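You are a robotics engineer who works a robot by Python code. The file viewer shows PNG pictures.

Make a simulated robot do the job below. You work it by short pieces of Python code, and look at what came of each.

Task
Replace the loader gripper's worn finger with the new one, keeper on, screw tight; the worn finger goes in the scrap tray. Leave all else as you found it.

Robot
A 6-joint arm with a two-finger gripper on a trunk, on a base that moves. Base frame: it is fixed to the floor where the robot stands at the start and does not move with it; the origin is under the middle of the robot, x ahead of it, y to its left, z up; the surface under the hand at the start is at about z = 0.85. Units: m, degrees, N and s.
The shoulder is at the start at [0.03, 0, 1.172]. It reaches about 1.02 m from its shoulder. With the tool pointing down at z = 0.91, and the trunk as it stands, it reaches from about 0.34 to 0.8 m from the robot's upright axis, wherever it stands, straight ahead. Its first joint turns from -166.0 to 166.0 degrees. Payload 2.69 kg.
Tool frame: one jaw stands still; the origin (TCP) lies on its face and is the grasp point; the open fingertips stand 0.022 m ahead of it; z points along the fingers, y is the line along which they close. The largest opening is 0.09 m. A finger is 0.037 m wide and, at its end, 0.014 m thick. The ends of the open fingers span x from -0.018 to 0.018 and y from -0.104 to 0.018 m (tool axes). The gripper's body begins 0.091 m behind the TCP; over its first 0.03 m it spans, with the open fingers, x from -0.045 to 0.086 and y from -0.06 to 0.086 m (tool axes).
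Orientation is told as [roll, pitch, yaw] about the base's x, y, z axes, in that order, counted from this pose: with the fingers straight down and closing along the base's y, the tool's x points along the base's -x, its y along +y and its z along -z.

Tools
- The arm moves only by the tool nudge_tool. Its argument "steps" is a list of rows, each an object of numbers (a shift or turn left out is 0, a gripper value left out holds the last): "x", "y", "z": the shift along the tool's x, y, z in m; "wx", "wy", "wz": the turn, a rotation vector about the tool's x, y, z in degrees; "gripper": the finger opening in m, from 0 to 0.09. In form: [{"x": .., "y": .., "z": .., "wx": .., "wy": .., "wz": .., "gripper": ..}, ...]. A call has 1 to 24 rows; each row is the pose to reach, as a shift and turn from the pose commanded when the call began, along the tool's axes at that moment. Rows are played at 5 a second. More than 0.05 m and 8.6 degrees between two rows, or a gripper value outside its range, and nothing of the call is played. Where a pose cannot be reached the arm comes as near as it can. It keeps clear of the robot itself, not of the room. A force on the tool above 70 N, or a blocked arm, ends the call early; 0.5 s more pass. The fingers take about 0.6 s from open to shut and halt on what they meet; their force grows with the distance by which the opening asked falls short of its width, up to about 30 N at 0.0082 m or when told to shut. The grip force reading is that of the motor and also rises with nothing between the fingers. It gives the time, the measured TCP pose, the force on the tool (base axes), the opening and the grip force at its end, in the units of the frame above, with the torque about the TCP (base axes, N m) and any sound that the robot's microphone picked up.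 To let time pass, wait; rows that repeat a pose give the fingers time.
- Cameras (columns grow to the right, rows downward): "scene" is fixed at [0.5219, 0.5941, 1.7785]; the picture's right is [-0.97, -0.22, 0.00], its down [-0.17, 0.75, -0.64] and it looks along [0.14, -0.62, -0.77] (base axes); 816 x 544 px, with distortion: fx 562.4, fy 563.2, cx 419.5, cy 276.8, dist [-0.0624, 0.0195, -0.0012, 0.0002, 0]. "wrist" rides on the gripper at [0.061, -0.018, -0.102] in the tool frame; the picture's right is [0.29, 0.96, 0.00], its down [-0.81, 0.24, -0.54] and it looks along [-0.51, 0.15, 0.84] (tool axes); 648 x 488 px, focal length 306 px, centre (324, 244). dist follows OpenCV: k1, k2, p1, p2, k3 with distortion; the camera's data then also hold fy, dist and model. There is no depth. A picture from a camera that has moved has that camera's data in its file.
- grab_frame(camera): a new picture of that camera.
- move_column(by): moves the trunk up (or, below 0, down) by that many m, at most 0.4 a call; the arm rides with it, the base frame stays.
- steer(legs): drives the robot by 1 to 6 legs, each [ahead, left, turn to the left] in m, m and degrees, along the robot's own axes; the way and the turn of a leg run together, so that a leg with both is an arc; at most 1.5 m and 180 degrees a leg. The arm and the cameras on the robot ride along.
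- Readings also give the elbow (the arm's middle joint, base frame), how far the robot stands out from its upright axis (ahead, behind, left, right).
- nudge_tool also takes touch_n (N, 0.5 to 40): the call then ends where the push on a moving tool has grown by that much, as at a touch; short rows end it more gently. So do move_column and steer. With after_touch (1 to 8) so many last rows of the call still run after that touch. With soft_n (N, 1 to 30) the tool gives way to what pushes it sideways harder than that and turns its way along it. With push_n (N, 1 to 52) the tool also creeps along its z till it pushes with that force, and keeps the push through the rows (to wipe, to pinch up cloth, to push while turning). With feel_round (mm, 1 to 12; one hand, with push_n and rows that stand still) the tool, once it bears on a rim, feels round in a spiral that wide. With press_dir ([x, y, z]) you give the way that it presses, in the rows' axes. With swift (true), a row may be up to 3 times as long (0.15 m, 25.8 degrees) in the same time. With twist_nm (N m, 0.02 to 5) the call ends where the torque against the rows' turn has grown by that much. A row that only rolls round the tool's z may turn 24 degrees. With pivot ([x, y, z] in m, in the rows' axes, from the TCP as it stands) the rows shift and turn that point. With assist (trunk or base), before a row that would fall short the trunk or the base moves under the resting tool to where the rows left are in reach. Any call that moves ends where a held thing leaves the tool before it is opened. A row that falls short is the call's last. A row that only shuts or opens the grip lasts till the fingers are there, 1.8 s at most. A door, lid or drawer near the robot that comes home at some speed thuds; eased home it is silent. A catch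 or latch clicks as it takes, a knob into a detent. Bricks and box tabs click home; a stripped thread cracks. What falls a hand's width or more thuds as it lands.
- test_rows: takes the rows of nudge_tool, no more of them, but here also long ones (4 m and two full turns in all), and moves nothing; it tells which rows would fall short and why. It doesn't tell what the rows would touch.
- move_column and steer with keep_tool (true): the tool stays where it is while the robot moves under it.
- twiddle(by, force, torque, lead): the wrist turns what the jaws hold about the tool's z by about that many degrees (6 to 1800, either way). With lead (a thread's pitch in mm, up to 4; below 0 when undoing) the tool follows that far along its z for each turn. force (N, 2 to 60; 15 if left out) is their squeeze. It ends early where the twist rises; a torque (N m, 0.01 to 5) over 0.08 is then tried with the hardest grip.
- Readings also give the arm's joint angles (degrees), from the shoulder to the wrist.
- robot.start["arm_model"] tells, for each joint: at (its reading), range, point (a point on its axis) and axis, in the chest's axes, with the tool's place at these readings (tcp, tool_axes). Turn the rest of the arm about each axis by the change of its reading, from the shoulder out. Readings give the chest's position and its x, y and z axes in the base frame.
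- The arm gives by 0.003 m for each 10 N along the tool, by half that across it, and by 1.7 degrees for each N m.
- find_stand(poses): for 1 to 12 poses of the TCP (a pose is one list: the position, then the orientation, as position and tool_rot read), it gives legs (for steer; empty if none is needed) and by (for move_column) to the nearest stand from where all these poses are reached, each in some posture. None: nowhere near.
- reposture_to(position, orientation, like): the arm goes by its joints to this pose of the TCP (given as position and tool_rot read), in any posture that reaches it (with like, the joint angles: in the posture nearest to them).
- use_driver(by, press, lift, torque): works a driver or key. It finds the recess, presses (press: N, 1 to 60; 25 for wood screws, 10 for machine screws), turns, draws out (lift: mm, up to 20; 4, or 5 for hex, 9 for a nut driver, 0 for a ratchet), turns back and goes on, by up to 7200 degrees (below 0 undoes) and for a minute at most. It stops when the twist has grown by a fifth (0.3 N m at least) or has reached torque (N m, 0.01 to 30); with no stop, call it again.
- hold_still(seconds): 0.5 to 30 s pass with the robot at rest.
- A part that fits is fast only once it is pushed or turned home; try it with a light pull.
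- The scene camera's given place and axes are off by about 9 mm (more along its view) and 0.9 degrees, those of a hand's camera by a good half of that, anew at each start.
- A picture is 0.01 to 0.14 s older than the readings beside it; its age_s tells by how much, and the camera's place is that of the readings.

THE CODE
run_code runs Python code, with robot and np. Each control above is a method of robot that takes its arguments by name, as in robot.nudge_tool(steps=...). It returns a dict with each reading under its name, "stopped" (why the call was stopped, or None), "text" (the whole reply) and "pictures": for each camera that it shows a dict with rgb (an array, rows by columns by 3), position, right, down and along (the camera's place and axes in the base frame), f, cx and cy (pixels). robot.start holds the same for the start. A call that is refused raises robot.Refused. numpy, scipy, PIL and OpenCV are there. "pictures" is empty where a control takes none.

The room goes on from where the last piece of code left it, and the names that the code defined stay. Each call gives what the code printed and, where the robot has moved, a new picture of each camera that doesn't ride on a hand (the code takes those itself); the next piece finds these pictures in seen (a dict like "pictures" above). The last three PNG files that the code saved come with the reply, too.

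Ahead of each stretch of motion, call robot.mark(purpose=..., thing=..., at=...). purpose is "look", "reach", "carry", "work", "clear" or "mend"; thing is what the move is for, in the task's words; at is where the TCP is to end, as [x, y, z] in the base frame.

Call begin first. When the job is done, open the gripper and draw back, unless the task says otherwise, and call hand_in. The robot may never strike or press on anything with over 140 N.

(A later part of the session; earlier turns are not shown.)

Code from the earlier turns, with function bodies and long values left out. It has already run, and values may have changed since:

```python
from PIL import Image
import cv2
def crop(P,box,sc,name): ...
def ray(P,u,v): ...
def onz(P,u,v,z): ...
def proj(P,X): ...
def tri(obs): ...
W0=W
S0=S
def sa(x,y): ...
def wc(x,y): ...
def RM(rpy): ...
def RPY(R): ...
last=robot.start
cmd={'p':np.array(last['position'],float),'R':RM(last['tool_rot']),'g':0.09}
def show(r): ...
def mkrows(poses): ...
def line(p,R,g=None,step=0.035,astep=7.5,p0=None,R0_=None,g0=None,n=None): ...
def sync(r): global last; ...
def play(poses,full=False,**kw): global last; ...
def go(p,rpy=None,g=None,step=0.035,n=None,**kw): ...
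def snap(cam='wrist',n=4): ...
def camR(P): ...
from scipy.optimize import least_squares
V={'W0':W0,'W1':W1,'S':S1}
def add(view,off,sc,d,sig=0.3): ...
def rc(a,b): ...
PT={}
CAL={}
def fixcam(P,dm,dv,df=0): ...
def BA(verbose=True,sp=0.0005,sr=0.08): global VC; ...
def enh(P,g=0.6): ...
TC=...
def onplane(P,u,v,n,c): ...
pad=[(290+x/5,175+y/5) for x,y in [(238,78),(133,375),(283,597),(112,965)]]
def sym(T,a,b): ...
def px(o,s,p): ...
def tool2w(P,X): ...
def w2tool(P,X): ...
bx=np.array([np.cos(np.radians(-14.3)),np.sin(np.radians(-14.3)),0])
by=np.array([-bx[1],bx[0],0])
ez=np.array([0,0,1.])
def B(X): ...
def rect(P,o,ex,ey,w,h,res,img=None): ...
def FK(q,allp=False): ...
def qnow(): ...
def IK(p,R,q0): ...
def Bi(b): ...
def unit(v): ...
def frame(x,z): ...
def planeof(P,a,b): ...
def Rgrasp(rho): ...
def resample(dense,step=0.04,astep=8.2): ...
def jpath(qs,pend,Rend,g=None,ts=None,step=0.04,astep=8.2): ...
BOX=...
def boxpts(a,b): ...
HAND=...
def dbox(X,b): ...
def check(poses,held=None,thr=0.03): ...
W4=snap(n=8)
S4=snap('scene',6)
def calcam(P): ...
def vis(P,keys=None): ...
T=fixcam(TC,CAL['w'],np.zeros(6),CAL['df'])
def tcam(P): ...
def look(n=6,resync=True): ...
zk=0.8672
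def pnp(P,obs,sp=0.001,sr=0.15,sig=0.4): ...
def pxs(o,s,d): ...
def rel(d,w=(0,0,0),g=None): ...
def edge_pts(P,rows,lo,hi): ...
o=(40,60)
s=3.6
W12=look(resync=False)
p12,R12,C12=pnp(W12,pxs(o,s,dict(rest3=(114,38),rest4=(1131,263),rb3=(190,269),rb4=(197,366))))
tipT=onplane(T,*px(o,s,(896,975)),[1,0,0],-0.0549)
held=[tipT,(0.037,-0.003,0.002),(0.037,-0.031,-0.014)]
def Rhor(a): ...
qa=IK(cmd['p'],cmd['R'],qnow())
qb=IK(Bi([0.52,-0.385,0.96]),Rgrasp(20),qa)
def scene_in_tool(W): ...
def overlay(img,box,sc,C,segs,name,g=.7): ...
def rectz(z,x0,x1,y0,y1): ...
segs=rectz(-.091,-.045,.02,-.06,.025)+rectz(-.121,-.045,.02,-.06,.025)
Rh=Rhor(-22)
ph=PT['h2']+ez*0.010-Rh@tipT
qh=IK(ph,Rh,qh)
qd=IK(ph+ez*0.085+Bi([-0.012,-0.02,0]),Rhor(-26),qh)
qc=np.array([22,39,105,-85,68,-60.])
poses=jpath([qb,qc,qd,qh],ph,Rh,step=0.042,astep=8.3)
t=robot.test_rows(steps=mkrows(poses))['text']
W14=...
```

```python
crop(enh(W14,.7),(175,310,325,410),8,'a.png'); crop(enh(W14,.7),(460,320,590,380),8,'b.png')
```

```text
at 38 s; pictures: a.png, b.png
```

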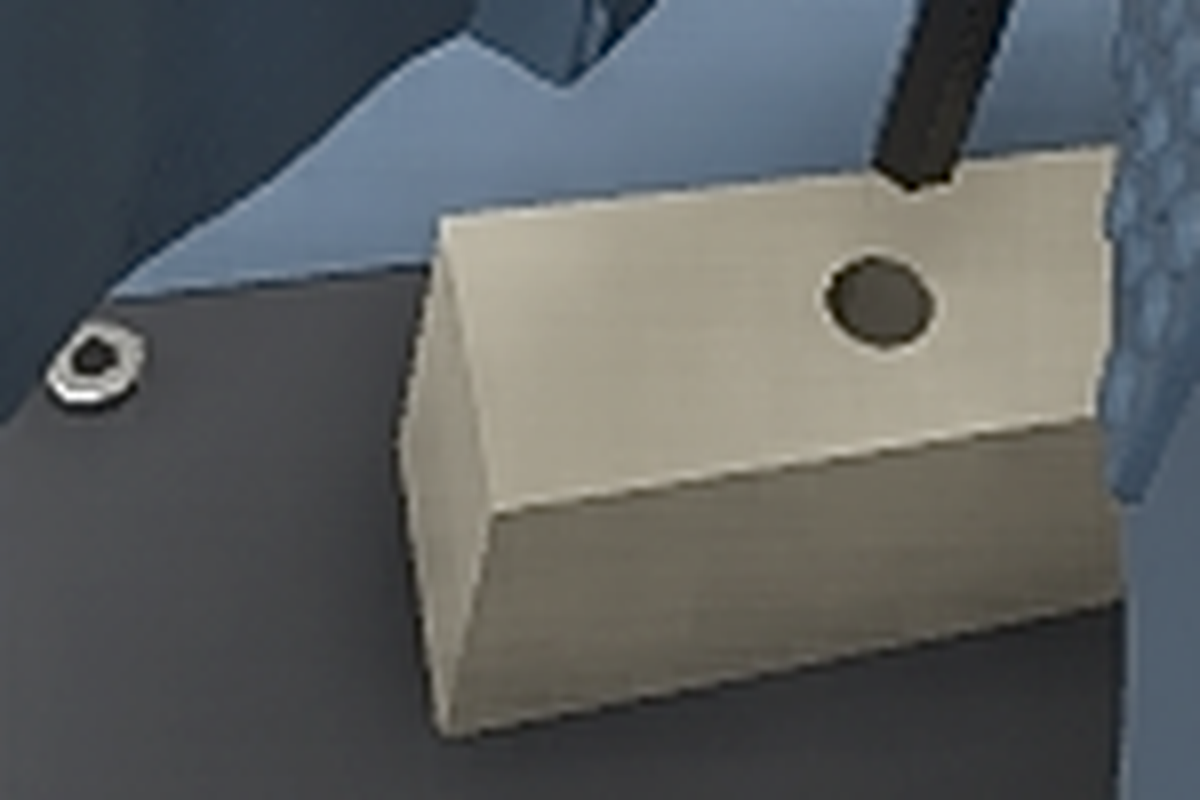

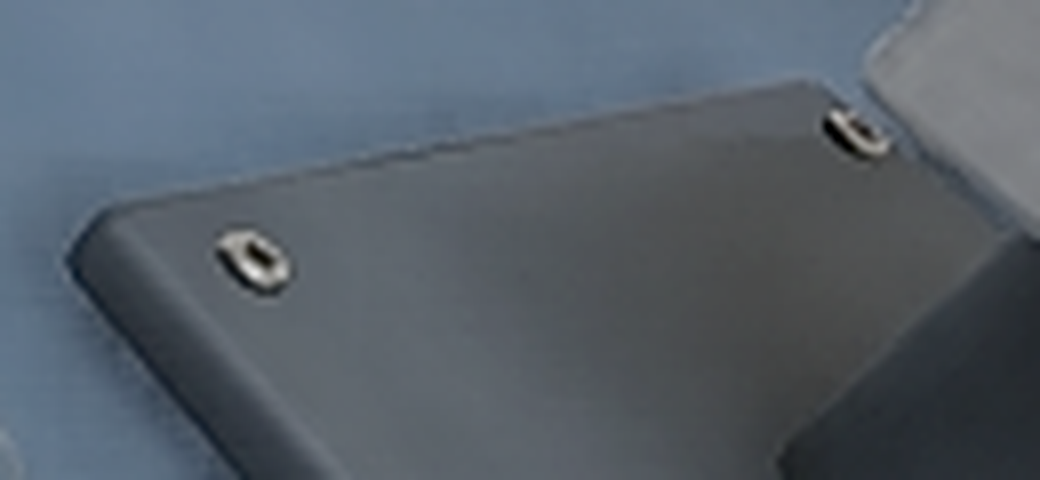

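```python
V['W14']=W14
add('W14',(175,310),8,dict(kFL=(95,356),h2=(880,302),blk2=(441,217),blk3=(496,514)),0.3)
add('W14',(460,320),8,dict(bFL=(258,255),bFR=(861,128)),0.4)
BA(['scr','h1','h2','nC','rest1'],sp=0.0008,sr=0.1)
T=fixcam(TC,CAL['w'],np.zeros(6),CAL['df']); print(T['position'])
def tcpof(C):
    R=camR(C)@camR(T).T; return C['position']-R@T['position'],R
p,R=tcpof(VC['W14']); hT=R.T@(PT['h2']-p)
tipT=onplane(T,*px((175,310),8,(917,155)),[1,0,0],-0.0549)
print('hole in tool',hT,'tip',tipT,'up in tool',R.T@ez,'p-cmd',p-cmd['p'])
print('hole dia',np.linalg.norm(onz(VC['W14'],*px((175,310),8,(826,295)),PT['h2'][2])-onz(VC['W14'],*px((175,310),8,(934,309)),PT['h2'][2])))
cmd['p']=p
r=go(PT['h2']+ez*0.002-R@tipT,n=2)
W15=look(resync=False); crop(enh(W15,.7),(175,310,325,410),8,'a.png')
```

```text
cost 45.61533464131678 n 200 wrist [-0.7665 -0.4251  2.7005] [ 0.6614 -0.0709  0.035 ] sd [0.5443 0.6642 1.0359] df -0.09350302670000539
scene [ 0.4791  6.3587 -5.3625] [-0.0432 -0.0382  0.0153]
W0 [-0.05 -0.08  0.27] [-0.01  0.04  0.04]
W1 [-0.03  0.73 -0.58] [-0.    0.01 -0.07]
W2 [ 0.08 -0.29  0.21] [ 0.03 -0.02 -0.02]
W3 [-0.28 -0.03  0.62] [-0.01  0.01 -0.02]
W4 [ 0.32  0.17 -0.78] [ 0.04 -0.05  0.09]
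W14 [-0.   -0.46  0.08] [ 0.03 -0.   -0.01]
  res W1 blk3 [ 0.2367 -0.7117]
  res W1 wkc1 [ 0.0192 -0.7937]
scr [ 0.5329 -0.3839  0.9788] [0.8 0.6 1.6]
h1 [ 0.6379 -0.2148  0.8788] [0.9 0.7 1.1]
h2 [ 0.6503 -0.1665  0.8787] [1.  0.8 1.1]
nC [ 0.5543 -0.148   0.865 ] [1.  0.7 1.1]
rest1 [ 0.42   -0.4481  0.8542] [0.5 0.6 1.1]
[ 0.0597 -0.0188 -0.1   ]
hole in tool [-0.0644 -0.0019  0.0023] tip [-0.0549 -0.0022  0.0058] up in tool [1.     0.0008 0.0022] p-cmd [ 0.0016  0.0002 -0.0021]
hole dia 0.006819749977100913
{'stopped': None, 'time_s': 39.1, 'position': [0.6426, -0.1649, 0.934], 'tool_rot': [175.8, 89.9, -40.6], 'wrist_force': [0.0, 0.2, -0.2], 'torque': [0.01, -0.01, 0.0], 'grip_width': 0.0051, 'grip_force': 28.4, 'joint angles': [3.0, 64.4, 0.0, 116.1, -146.7, 90.7, 0.3]}
cam-tcp [ 0.6447 -0.1647  0.9354] [155.2   89.76 -61.21] minus cmd mm [ 0.45  0.04 -0.17] [-0.21 -0.12 -0.11] minus reading [2.1 0.2 1.4]
at 39 s; pictures: scene, a.png
```

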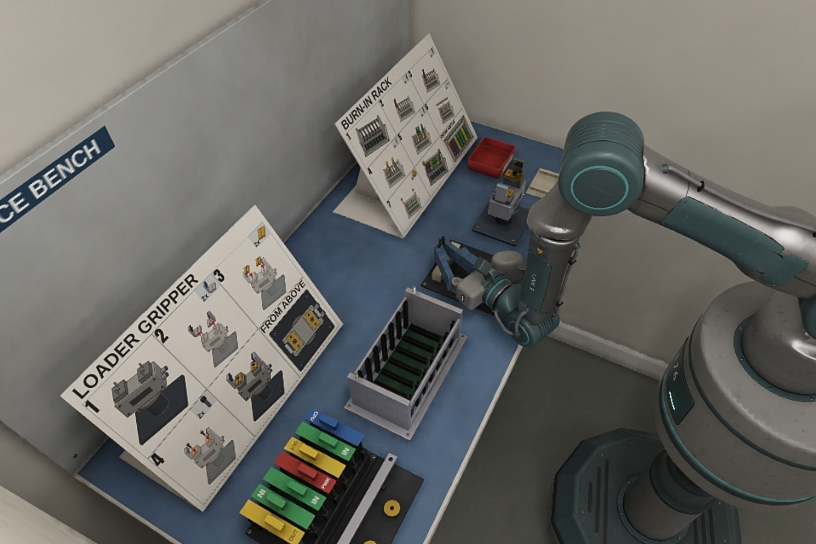

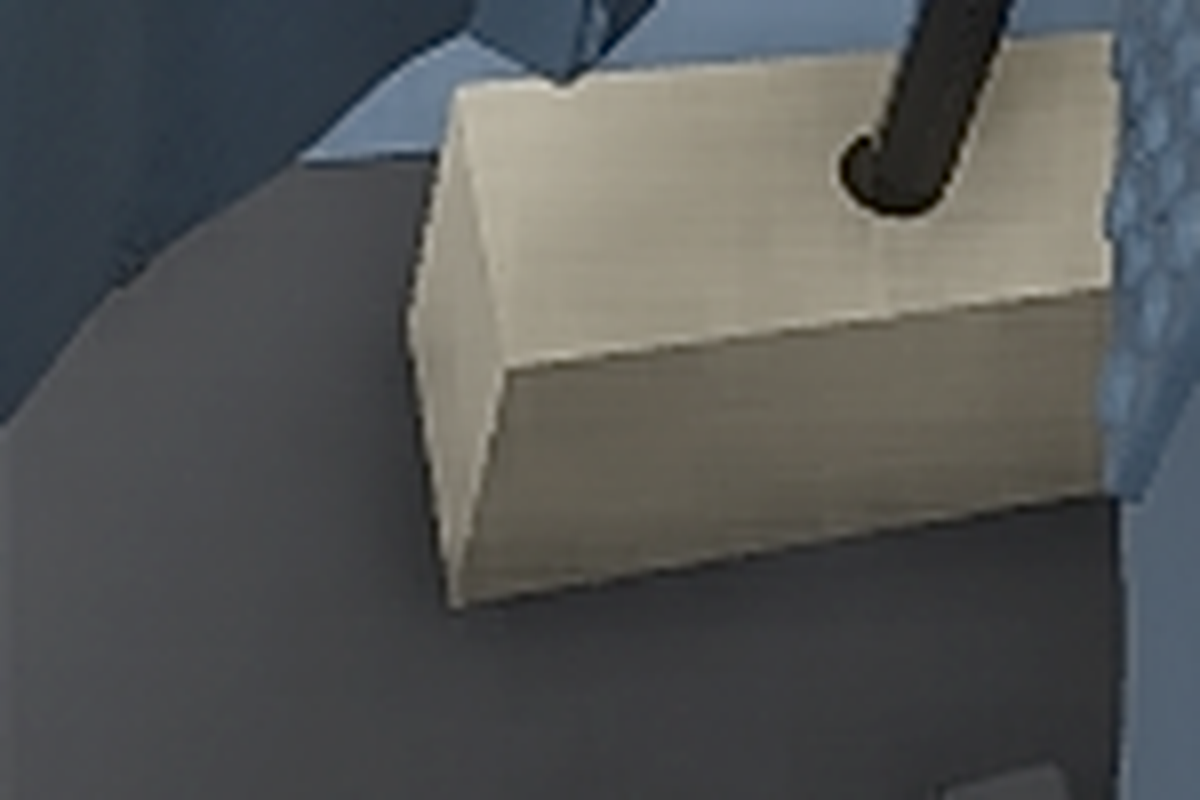

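```python
top=cmd['p'][2]-0.002
poses=[rel((-0.0003,-0.001,0.0003))]+[rel((-d,-0.001,0.0003)) for d in (0.001,0.002,0.003,0.004,0.006,0.008,0.010,0.012,0.0135)]
r=play(poses,touch_n=2.5)
W16=look(resync=False); crop(enh(W16,.7),(175,280,325,400),7,'a.png'); S16=snap('scene'); crop(enh(S16,.7),(410,215,560,350),7,'b.png')
```

```text
{'stopped': None, 'time_s': 41.6, 'position': [0.6466, -0.163, 0.923], 'tool_rot': [170.6, 89.9, -45.8], 'wrist_force': [-0.1, 0.2, 0.1], 'torque': [-0.04, -0.02, 0.0], 'grip_width': 0.0051, 'grip_force': 28.9, 'joint angles': [3.0, 66.2, 0.0, 114.7, -146.7, 91.0, 0.6]}
cam-tcp [ 0.6458 -0.1646  0.9242] [-177.66   89.87  -34.  ] minus cmd mm [ 0.7  -0.55  2.14] [-0.07 -0.11 -0.04] minus reading [-0.8 -1.6  1.2]
at 42 s; pictures: scene, a.png, b.png
```

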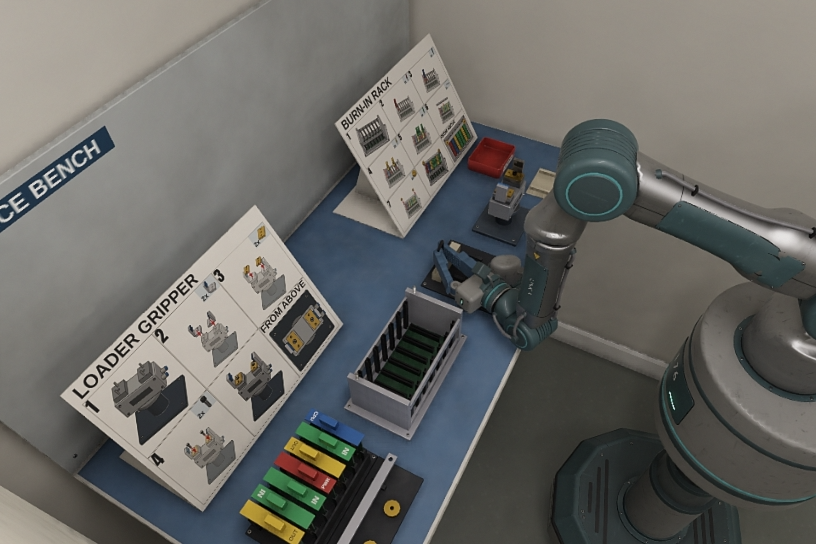

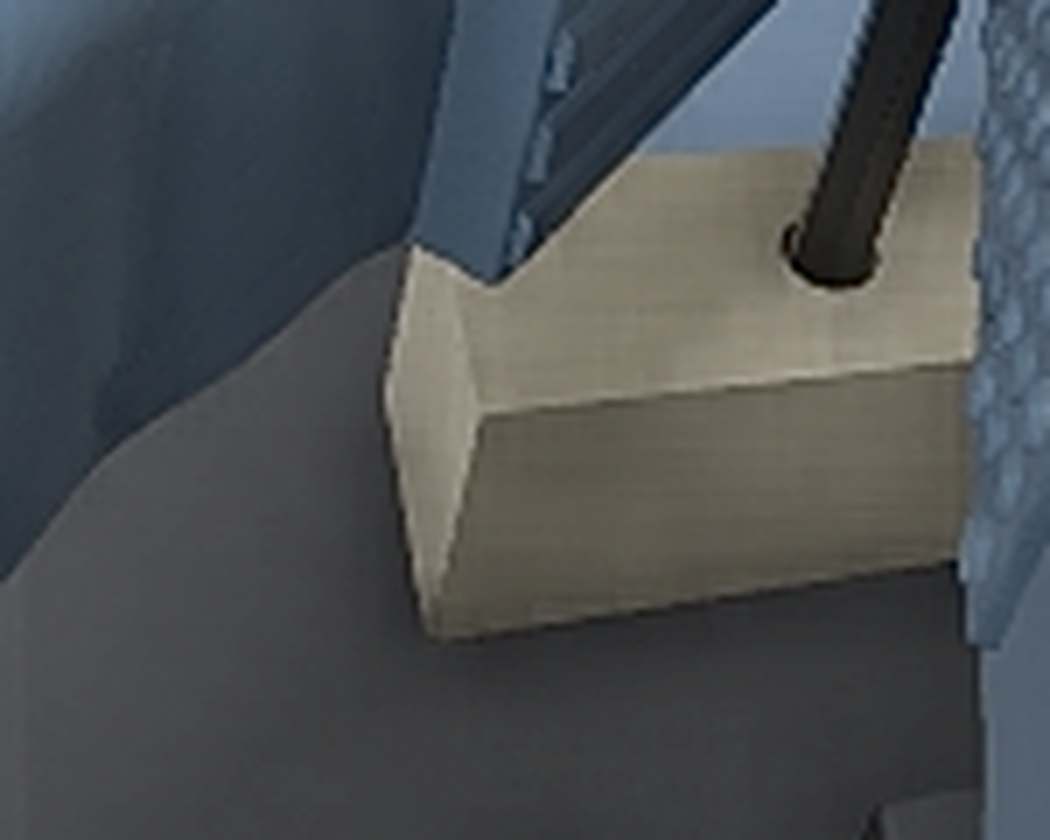

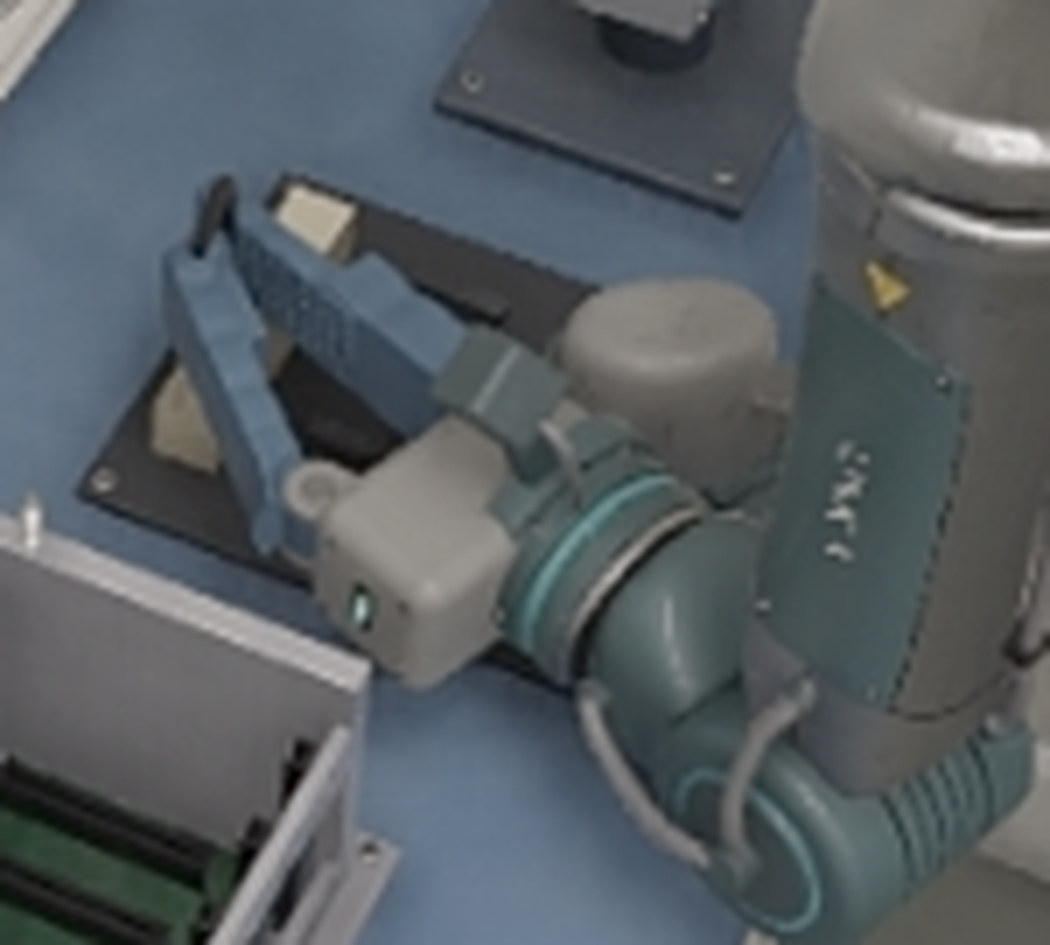

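```python
robot.mark(purpose='clear',thing="hex key",at=rel((0.002,0.004,-0.032))[0].tolist())
r=play([rel((0,0,0),g=0.022)])
W17=look(2,resync=False); crop(enh(W17,.7),(150,100,400,400),3.5,'a.png')
```

```text
{'stopped': None, 'time_s': 42.4, 'position': [0.6466, -0.1633, 0.9233], 'tool_rot': [154.7, 89.9, -61.7], 'wrist_force': [0.6, 1.0, -0.3], 'torque': [0.0, 0.01, -0.05], 'grip_width': 0.022, 'grip_force': 0.2, 'joint angles': [3.1, 66.1, 0.0, 114.7, -146.7, 91.0, 0.5]}
cam-tcp [ 0.6458 -0.165   0.9246] [167.68  89.91 -48.66] minus cmd mm [ 0.75 -0.94  2.46] [-0.06 -0.06 -0.04] minus reading [-0.8 -1.7  1.3]
at 42 s; pictures: scene, a.png
```

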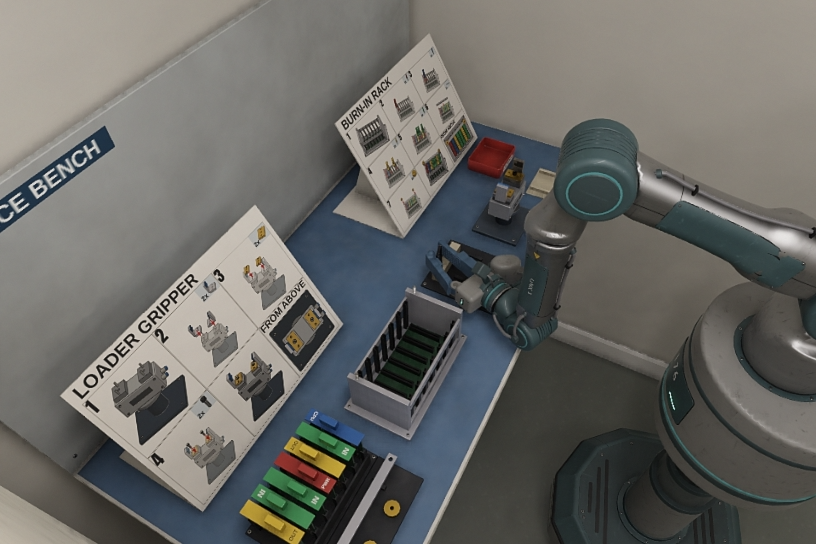

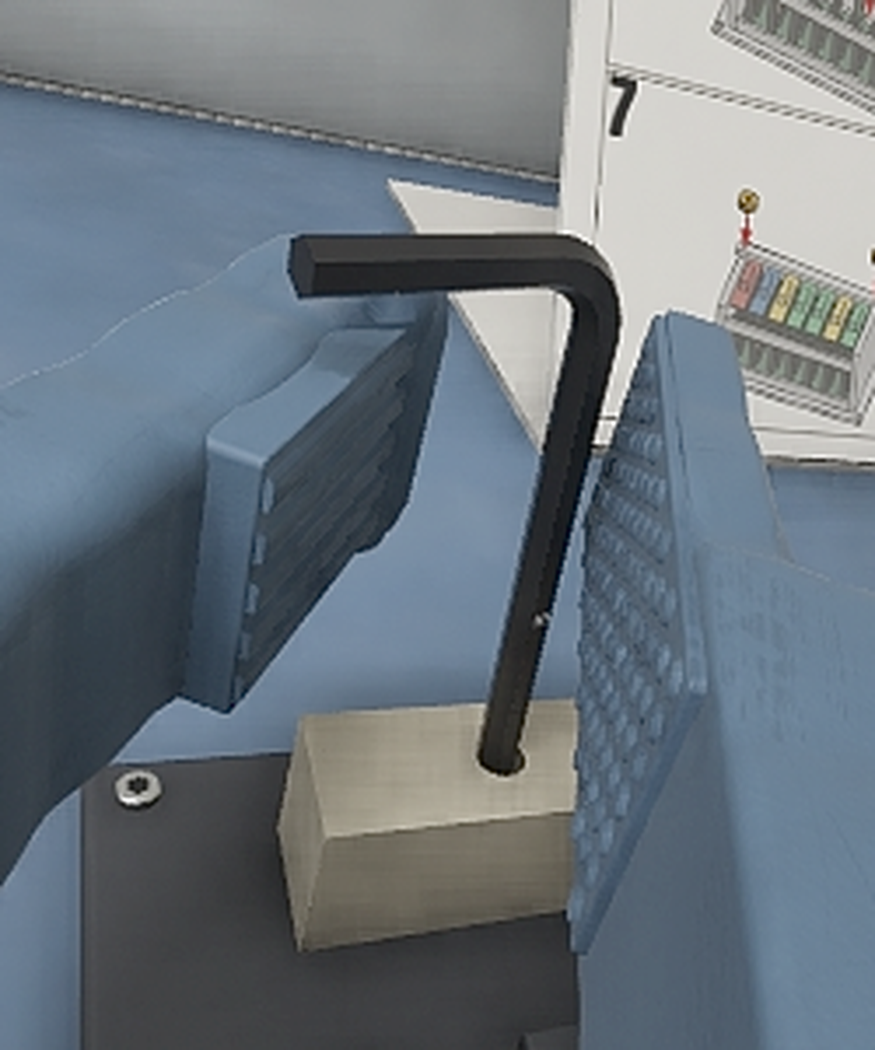

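```python
def Rdown(az): a=np.radians(az); return frame(np.cos(a)*bx+np.sin(a)*by,-ez)   # az: bench azimuth of the tool's x
def withstart(p,R,f):
    sv=dict(cmd); cmd['p']=p;cmd['R']=R
    try: return f()
    finally: cmd.update(sv)
BOX['key']=([0.66,-0.005,0.87],[0.676,0.04,0.957])
pre=[rel((0.002,0.002,-0.02)),rel((0.015,0.003,-0.04))]
Rv=Rdown(98); pv=Bi([0.6715,0.004,0.985])+Rv[:,1]*0.006
qv=IK(pv,Rv,[15,50,70,0,60,81])
qb=IK(pre[-1][0]+ez*0.05-cmd['R'][:,2]*0.005,Rhor(-24),qh)
qc=(qb+qv)/2+np.array([-3,-10,6,0,-14,0])
poses=pre+withstart(pre[-1][0],pre[-1][1],lambda:jpath([qb,qc,qv],pv,Rv,astep=8.4))
check(poses,None,0.025)
for p,R,g in poses: print(B(p),B(R[:,2]).round(2))
print(robot.test_rows(steps=mkrows(poses[:24]))['text'])
```

```text
31 rows; end q [15. 47. 80.  0. 53. 82.] {('fix', 'newf'): (0.01, 0), ('fix', 'key'): (0.0, 0), ('mov', 'rack'): (0.013, 2), ('body', 'rack'): (0.012, 0), ('bullet', 'kit'): (0.024, 0), ('box', 'kit'): (0.019, 0), ('box', 'newf'): (0.024, 0), ('bullet', 'rack'): (0.024, 16)}
[0.6463 0.006  0.9241] [ 0.93 -0.37  0.  ]
[0.6274 0.0125 0.9371] [ 0.93 -0.37  0.  ]
[0.621  0.0172 0.9747] [ 0.92 -0.39 -0.  ]
[0.6263 0.0012 1.0026] [ 0.88 -0.47 -0.01]
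[ 0.627  -0.0177  1.0122] [ 0.83 -0.56 -0.03]
[ 0.6251 -0.0348  1.0176] [ 0.77 -0.63 -0.07]
[ 0.6216 -0.0498  1.0205] [ 0.71 -0.69 -0.11]
[ 0.6172 -0.0615  1.0216] [ 0.65 -0.74 -0.15]
[ 0.612  -0.0716  1.0214] [ 0.59 -0.78 -0.2 ]
[ 0.6067 -0.079   1.0201] [ 0.53 -0.81 -0.25]
[ 0.6017 -0.0842  1.0181] [ 0.47 -0.83 -0.3 ]
[ 0.5966 -0.0876  1.0153] [ 0.41 -0.84 -0.36]
[ 0.5922 -0.0891  1.0123] [ 0.36 -0.84 -0.41]
[ 0.5881 -0.0891  1.0089] [ 0.3  -0.83 -0.46]
[ 0.5846 -0.0878  1.0053] [ 0.25 -0.82 -0.51]
[ 0.5815 -0.0857  1.0015] [ 0.2  -0.8  -0.56]
[ 0.5783 -0.0831  0.9974] [ 0.15 -0.78 -0.6 ]
[ 0.5758 -0.08    0.9934] [ 0.1  -0.75 -0.65]
[ 0.5749 -0.0759  0.99  ] [ 0.06 -0.72 -0.69]
[ 0.5756 -0.0707  0.9869] [ 0.03 -0.68 -0.73]
[ 0.5778 -0.0649  0.9844] [-0.01 -0.64 -0.77]
[ 0.5815 -0.0585  0.9824] [-0.03 -0.59 -0.81]
[ 0.5869 -0.0513  0.9808] [-0.05 -0.53 -0.84]
[ 0.5937 -0.044   0.9799] [-0.06 -0.47 -0.88]
[ 0.6019 -0.0365  0.9795] [-0.07 -0.41 -0.91]
[ 0.6118 -0.0288  0.9795] [-0.07 -0.35 -0.94]
[ 0.6226 -0.0214  0.98  ] [-0.07 -0.28 -0.96]
[ 0.6349 -0.0141  0.981 ] [-0.06 -0.21 -0.98]
[ 0.6483 -0.0072  0.9822] [-0.04 -0.14 -0.99]
[ 0.6625 -0.0008  0.9836] [-0.02 -0.07 -1.  ]
[0.6774 0.0048 0.985 ] [ 0.  0. -1.]
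every row is in reach
at 42 s; pictures: scene
```

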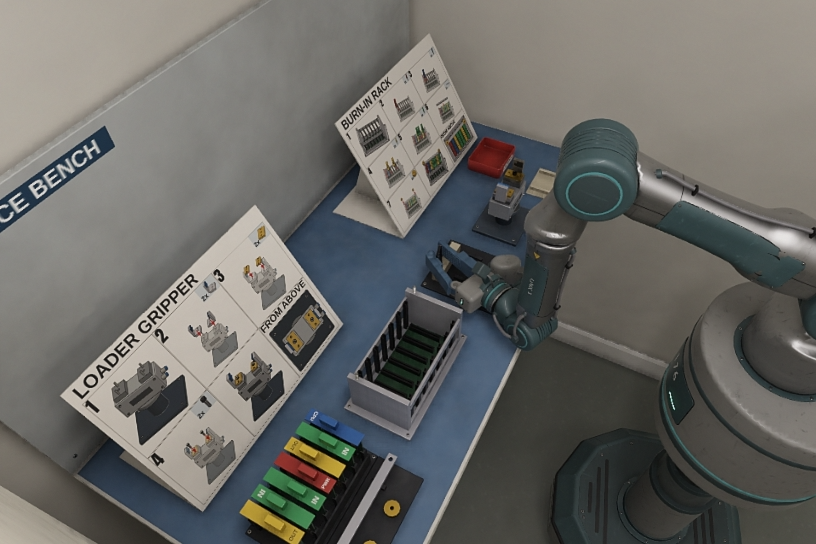

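```python
Rv=Rdown(-82); pv=Bi([0.670,0.004,0.988])-Rv@np.array([0.009,-0.008,0])
qv=IK(pv,Rv,[15,50,70,0,60,-99])
qb=IK(pre[-1][0]+ez*0.04-cmd['R'][:,2]*0.003,Rhor(-24),qh)
qc=(qb+qv)/2+np.array([-5,-6,2,0,-18,0])
poses=pre+withstart(pre[-1][0],pre[-1][1],lambda:jpath([qb,qc,qv],pv,Rv,astep=8.0))
check(poses,None,0.025)
for p,R,g in poses: print(B(p),B(R[:,2]).round(2))
t=robot.test_rows(steps=mkrows(poses[:24]))['text'];print(t)
```

```text
19 rows; end q [ 14.  45.  84.   0.  51. -98.] {('fix', 'newf'): (0.01, 0), ('fix', 'key'): (0.0, 0), ('mov', 'rack'): (0.014, 2), ('body', 'rack'): (0.01, 2), ('bullet', 'kit'): (0.024, 0), ('box', 'kit'): (0.019, 0), ('box', 'newf'): (0.024, 0), ('mov', 'key'): (0.017, 14)}
[0.6463 0.006  0.9241] [ 0.93 -0.37  0.  ]
[0.6274 0.0125 0.9371] [ 0.93 -0.37  0.  ]
[0.624  0.0148 0.9739] [ 0.92 -0.4  -0.  ]
[ 0.6289 -0.0058  0.991 ] [ 0.86 -0.5  -0.03]
[ 0.6289 -0.0259  0.9942] [ 0.79 -0.6  -0.08]
[ 0.6259 -0.0424  0.9933] [ 0.72 -0.68 -0.15]
[ 0.6209 -0.0548  0.9898] [ 0.63 -0.74 -0.23]
[ 0.6151 -0.0621  0.9845] [ 0.54 -0.78 -0.32]
[ 0.6093 -0.0639  0.9778] [ 0.45 -0.79 -0.41]
[ 0.6047 -0.0606  0.9712] [ 0.36 -0.78 -0.51]
[ 0.601  -0.0531  0.9651] [ 0.27 -0.75 -0.6 ]
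[ 0.5959 -0.0457  0.9604] [ 0.18 -0.71 -0.68]
[ 0.5923 -0.0382  0.9566] [ 0.09 -0.66 -0.75]
[ 0.5927 -0.0296  0.9543] [ 0.02 -0.58 -0.82]
[ 0.5976 -0.0202  0.9543] [-0.03 -0.48 -0.88]
[ 0.607  -0.0108  0.9572] [-0.06 -0.37 -0.93]
[ 0.621  -0.0019  0.9634] [-0.06 -0.25 -0.97]
[0.6391 0.0059 0.9736] [-0.04 -0.12 -0.99]
[0.6608 0.0118 0.988 ] [ 0.  0. -1.]
every row is in reach
at 42 s; pictures: scene
```

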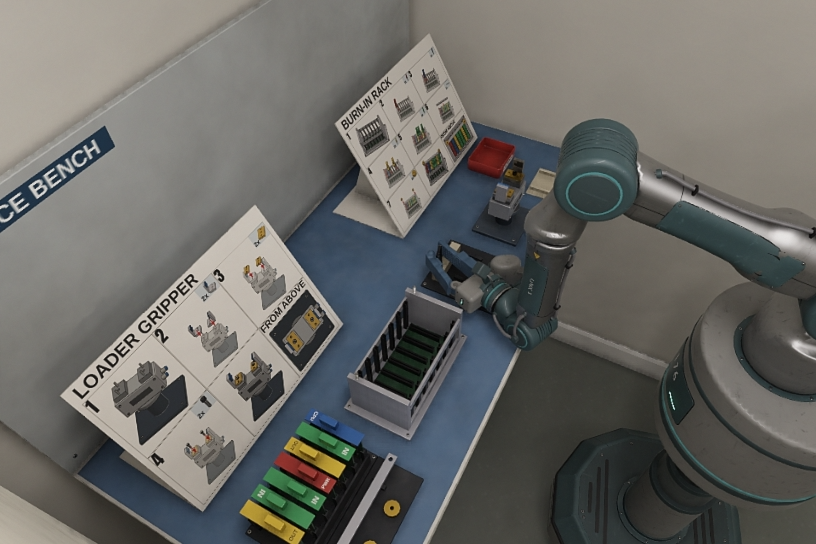

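```python
n=len(poses)-3; a=poses[2][0]
def bez(P,t):
    P=[np.array(p,float) for p in P]
    while len(P)>1: P=[(1-t)*u+t*v for u,v in zip(P[:-1],P[1:])]
    return P[0]
poses=poses[:3]+[(bez([a,a+ez*0.04-by*0.01,pv+ez*0.02,pv],((i+1)/n)**0.7),poses[3+i][1],None) for i in range(n)]
check(poses,None,0.02)
t=robot.test_rows(steps=mkrows(poses))['text'];print(t)
robot.mark(purpose='reach',thing="hex key",at=(pv-ez*0.035).tolist())
if t.startswith('every'):
    r=play(poses)
    W18=look(resync=False); crop(enh(W18,.7),(0,0,648,488),2,'a.png'); print(vis(W18))
```

```text
19 rows; end q [ 14.  45.  84.   0.  51. -98.] {('fix', 'newf'): (0.01, 0), ('fix', 'key'): (0.0, 0), ('body', 'rack'): (0.005, 3), ('box', 'kit'): (0.019, 0), ('mov', 'rack'): (0.013, 3), ('box', 'rack'): (0.016, 5)}
every row is in reach
{'stopped': None, 'time_s': 47.2, 'position': [0.6416, -0.1519, 0.9879], 'tool_rot': [-0.2, 0.4, 83.9], 'wrist_force': [0.3, 0.6, 0.3], 'torque': [0.02, 0.0, 0.02], 'grip_width': 0.022, 'grip_force': 0.0, 'joint angles': [13.9, 44.0, 0.0, 85.2, -0.3, 50.4, -97.4]}
cam-tcp [ 0.6431 -0.1533  0.9899] [-0.24  0.29 83.84] minus cmd mm [-0.14 -1.55  1.92] [-0.31 -0.21  0.15] minus reading [ 1.5 -1.4  2. ]
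{'blk1': array([359.3,   4.1]), 'blk3': array([317.6, 179.3]), 'blk4': array([389. ,  23.5]), 'h1': array([353.7,  62.1]), 'h2': array([319. , 140.6]), 'kFL': array([275.9, 176.3]), 'kNL': array([440.9, 247.3]), 'kNR': array([560.5,  93.9]), 'nC': array([438.1, 184.3]), 'nL': array([436.1, 200. ]), 'nR': array([440.2, 168. ]), 'nf1': array([459.4, 157.5]), 'nf2': array([451.5, 207.5]), 'nt1': array([420.9, 187.5]), 'nt2': array([418.3, 219.1]), 'blk2': array([291.3, 168.1])}
at 47 s; pictures: scene, a.png
```

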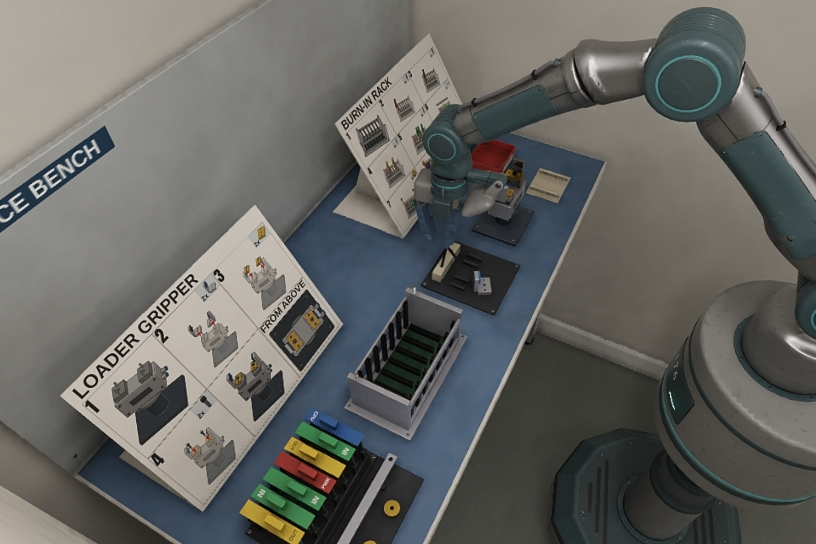

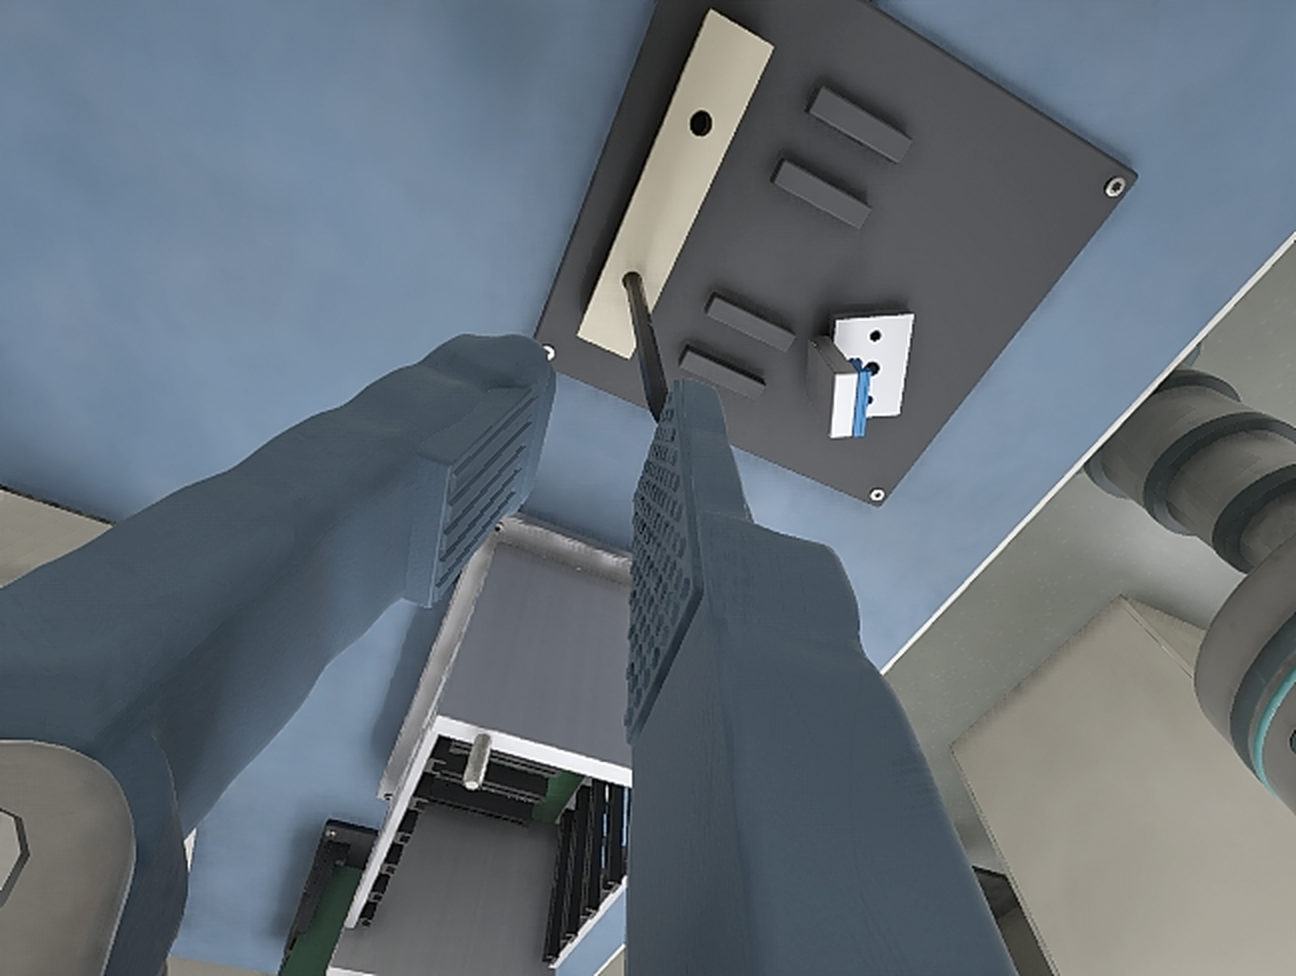

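```python
SKIP=('time_s','position','tool_rot','wrist_force','torque:','grip_width','grip_force','joint angles','elbow','trunk travel','robot x','stands out','chest','stops so far','joints allow')
def show(r):
    print({k:r.get(k) for k in ['time_s','position','tool_rot','wrist_force','torque','grip_width','grip_force','joint angles']},[l for l in r['text'].split('\n') if not l.startswith(SKIP)])
show(last)
S18=snap('scene',8)
crop(enh(W18,.7),(260,0,470,260),4.5,'a.png'); crop(enh(S18,.7),(415,215,480,290),14,'b.png'); crop(enh(W18,.9),(395,145,470,230),13,'c.png')
```

```text
{'time_s': 47.2, 'position': [0.6416, -0.1519, 0.9879], 'tool_rot': [-0.2, 0.4, 83.9], 'wrist_force': [0.3, 0.6, 0.3], 'torque': [0.02, 0.0, 0.02], 'grip_width': 0.022, 'grip_force': 0.0, 'joint angles': [13.9, 44.0, 0.0, 85.2, -0.3, 50.4, -97.4]} []
at 47 s; pictures: a.png, b.png, c.png
```

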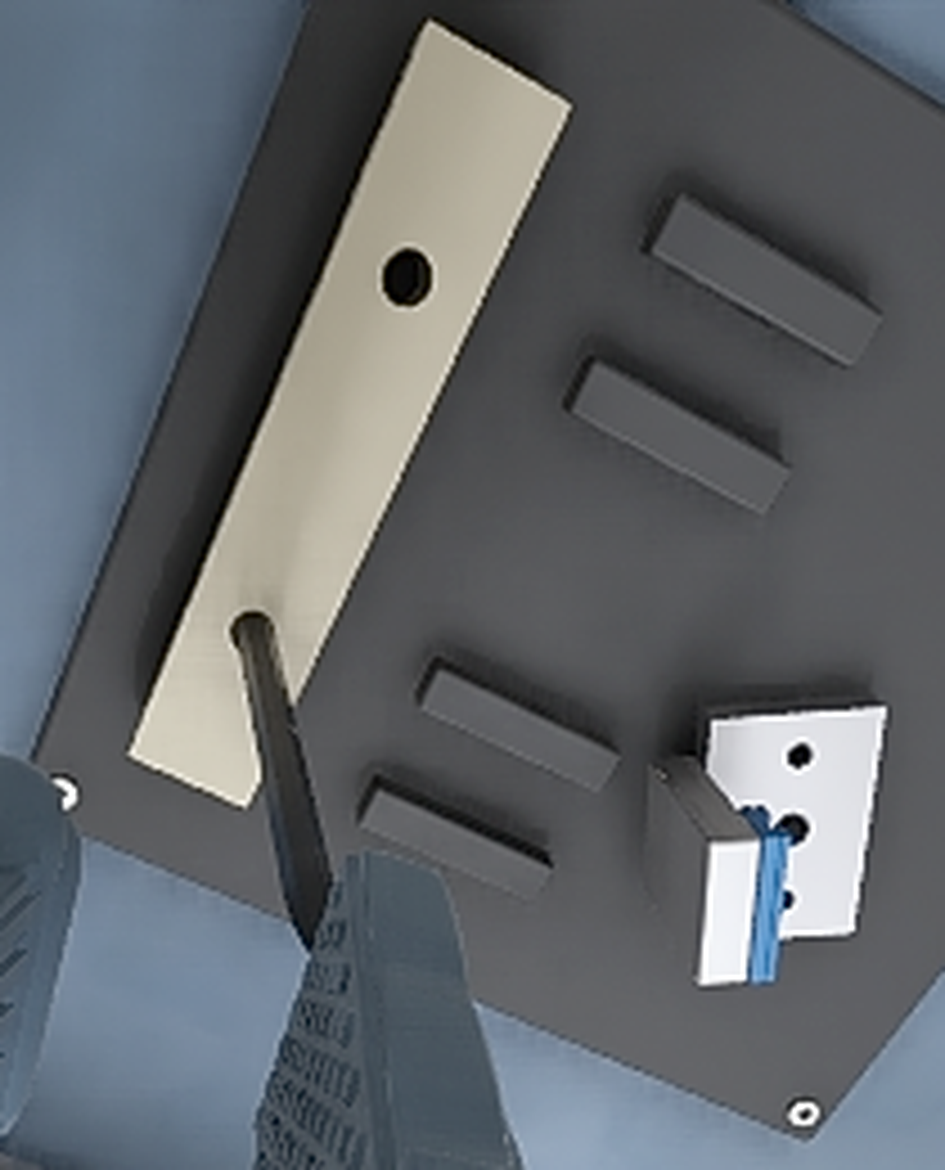

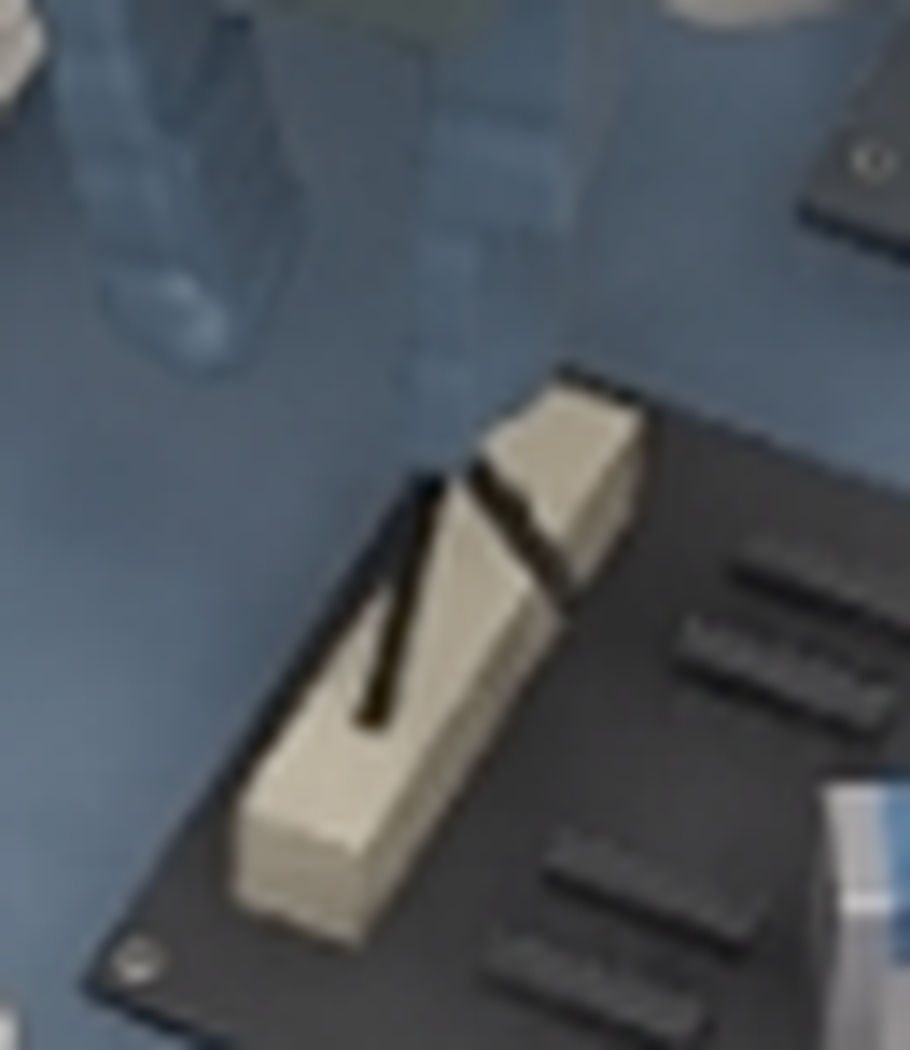

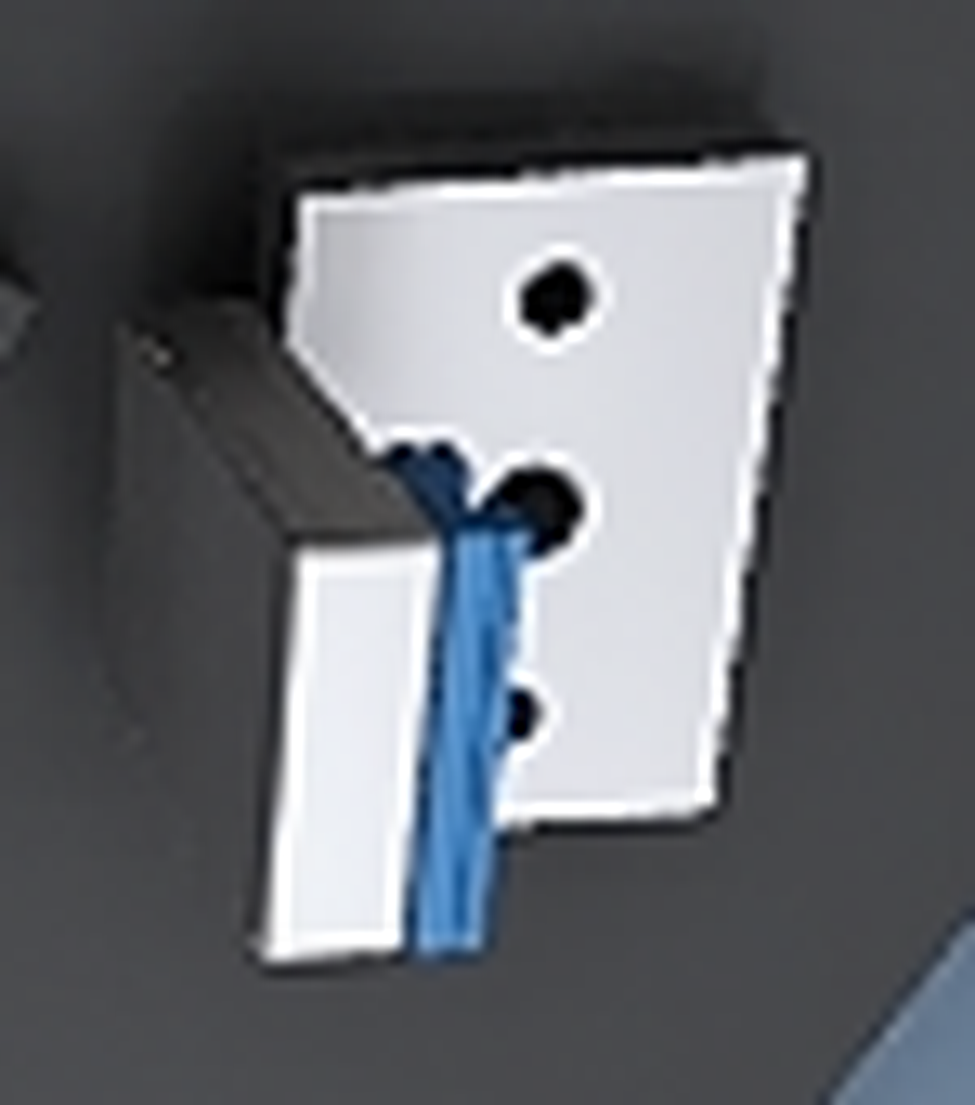

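```python
V['W18']=W18
add('W18',(260,0),4.5,dict(blk1=(428,18),blk4=(573,104),h1=(407,277),blk2=(128,754),blk3=(246,808),kNL=(803,1113)))
add('W18',(395,145),13,dict(nR=(555,297),nC=(535,512),nL=(513,712),nf1=(807,157),nf2=(714,812),nt1=(295,548),nt2=(263,962)))
add('W18',(0,0),2,dict(kNR=(1116,187)),0.5)
BA(['scr','h1','h2','nC','nR','nL','nt1','nt2','nf1','nf2'],sp=0.0008,sr=0.1)
T=fixcam(TC,CAL['w'],np.zeros(6),CAL['df']); print(T['position'])
p17,R17,C17=pnp(W17,pxs((150,100),3.5,dict(kFL=(138,785),blk2=(303,716),blk3=(327,839))))
LL=0.0903;LS=0.0325
def keymodel(x):
    u=unit(Bi([x[0],x[1],1])); top=PT['h2']+Bi([x[2],x[3],0]); tip=top-u*x[4]; bend=tip+u*LL
    s=Bi([np.cos(x[5]),np.sin(x[5]),0]); s=unit(s-(s@u)*u); return tip,bend,bend+s*LS
def dl(C,a,b,q):
    A=proj(C,a);Bq=proj(C,b);d=unit(Bq-A); return d[0]*(q-A)[1]-d[1]*(q-A)[0]
def fitkey(obs,az=120):
    def f(x):
        t,b,e=keymodel(x); r=[x[2]/0.0005,x[3]/0.0005,(x[4]-0.018)/0.002,x[0]/.1,x[1]/.1]
        for C,kind,q,sg in obs:
            if kind=='long': r.append(dl(C,t,b,q)/sg)
            elif kind=='short': r.append(dl(C,b,e,q)/sg)
            else: r+=list((proj(C,e)-q)/sg)
        return np.array(r)
    s=least_squares(f,[0,0,0,0,0.018,np.radians(az)],x_scale=[.01,.01,1e-3,1e-3,1e-3,.05]); x=s.x
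    print('lean',np.degrees(x[:2]),'off',x[2:4],'depth',x[4],'az',np.degrees(x[5]),s.fun.round(1),[B(v) for v in keymodel(x)]); return x
o17=(150,100)
fitkey([(C17,'long',px(o17,3.5,(501,745)),.5),(C17,'long',px(o17,3.5,(591,350)),.5),(C17,'short',px(o17,3.5,(520,260)),.5),(C17,'end',px(o17,3.5,(303,266)),.5)])
xk=fitkey([(VC['S'],'long',px((415,215),14,(374,715)),.3),(VC['S'],'long',px((415,215),14,(431,490)),.3),(VC['S'],'short',px((415,215),14,(477,472)),.3),(VC['S'],'short',px((415,215),14,(556,588)),.3),(VC['W18'],'long',px((260,0),4.5,(255,645)),.4),(VC['W18'],'long',px((260,0),4.5,(303,870)),.4)])
print(sym(T,pad[0],pad[1])[0])
```

```text
cost 53.12340526199626 n 228 wrist [-0.6898 -0.5579  2.9222] [ 0.6362 -0.0743  0.0892] sd [0.5186 0.599  0.8683] df -0.07712476366500189
scene [-0.3578  6.2796 -5.9625] [-0.0477 -0.0278  0.075 ]
W0 [ 0.13 -0.07  0.51] [-0.02  0.02  0.05]
W1 [ 0.02  0.62 -0.49] [-0.01  0.01 -0.07]
W2 [ 0.06 -0.34  0.24] [ 0.04 -0.03 -0.03]
W3 [-0.31  0.01  0.6 ] [-0.    0.02 -0.03]
W4 [ 0.61  0.14 -0.88] [ 0.03 -0.06  0.08]
W14 [ 0.28 -0.17  0.09] [ 0.03 -0.01 -0.02]
W18 [-1.12 -0.18 -0.24] [-0.01  0.01  0.02]
  res W1 wkc1 [ 0.021  -0.7975]
scr [ 0.5331 -0.3839  0.9786] [0.8 0.5 1.5]
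h1 [ 0.6385 -0.2149  0.8786] [0.7 0.5 0.9]
h2 [ 0.6509 -0.1665  0.8784] [0.8 0.6 0.9]
nC [ 0.5546 -0.1479  0.8649] [0.8 0.5 1. ]
nR [ 0.558  -0.1602  0.8648] [0.7 0.5 1. ]
nL [ 0.5513 -0.1354  0.8649] [0.8 0.5 1. ]
nt1 [ 0.5798 -0.1531  0.8967] [0.8 0.5 1. ]
nt2 [ 0.5736 -0.1304  0.8967] [0.8 0.5 1. ]
nf1 [ 0.5471 -0.1704  0.8648] [0.7 0.5 1. ]
nf2 [ 0.5367 -0.1315  0.8649] [0.8 0.5 1. ]
[ 0.0598 -0.0187 -0.0997]
pnp shift mm [-0.49 -0.19 -1.  ] [-0.04  0.07 -0.01] res px [ 0.5  0.1 -0.6 -0.2  0.2  0.2] 
 tcp [ 0.6452 -0.1653  0.9235] [119.24  89.89 -97.11]
lean [1.7479 3.992 ] off [0.0002 0.0005] depth 0.019446761512177137 az 103.64052062907548 [ 0.4  0.9  0.7  0.3  0.7 -0.4 -0.1 -0.1 -0.   0.1] [array([ 0.6714, -0.0014,  0.8591]), array([0.6742, 0.0048, 0.9491]), array([0.6664, 0.0363, 0.9471])]
lean [-8.6043  4.6121] off [-0.0002  0.0002] depth 0.014385965555170094 az 150.62576763191515 [-0.4  0.4 -1.8 -1.5  0.8  1.   1.9 -1.7  0.5  0.5  0.8] [array([ 0.6737, -0.0015,  0.8643]), array([0.6604, 0.0057, 0.9533]), array([0.6325, 0.0214, 0.9478])]
[0.0154 0.0002 0.0199]
at 47 s; pictures: none, as the robot has not moved
```

```python
cmd['p'],_=tcpof(VC['W18'])
Rv=Rdown(-31); bend=Bi([0.6625,0.004,0.949])
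r=go(bend-Rv@np.array([0.009,-0.012,0.031]),RPY(Rv))
W19=look(resync=False); S19=snap('scene',8)
crop(enh(W19,.7),(200,50,460,330),4,'a.png'); crop(enh(S19,.7),(415,215,480,290),14,'b.png'); print(vis(W19))
```

```text
{'time_s': 49.0, 'position': [0.6286, -0.1587, 0.9794], 'tool_rot': [0.2, 0.2, 134.6], 'wrist_force': [0.6, -0.1, -0.3], 'torque': [-0.01, -0.01, 0.01], 'grip_width': 0.022, 'grip_force': 0.1, 'joint angles': [14.8, 43.5, 0.0, 88.0, -0.4, 48.2, -149.1]} []
cam-tcp [ 0.6282 -0.1596  0.9807] [  0.28   0.12 134.69] minus cmd mm [0.12 2.23 0.66] [-0.28  0.11 -0.01] minus reading [-0.4 -0.9  1.3]
{'bFL': array([564.4,  82.2]), 'bNL': array([546.7, 207.9]), 'blk1': array([437.3,  76.8]), 'blk3': array([283.9, 154.1]), 'blk4': array([439.2, 113.1]), 'h1': array([396.3, 106.9]), 'h2': array([316.8, 128.4]), 'kFL': array([248.4, 111.9]), 'kFR': array([456.1,  53.2]), 'kNL': array([311.1, 286.5]), 'kNR': array([460.7, 256.1]), 'nC': array([354.7, 243.5]), 'nL': array([343.1, 252.5]), 'nR': array([366.6, 234. ]), 'nf1': array([383.4, 238.9]), 'nf2': array([346.6, 266.7]), 'nt1': array([350. , 237.3]), 'nt2': array([325.6, 256.9]), 'blk2': array([273.5, 122.5])}
at 49 s; pictures: scene, a.png, b.png
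```

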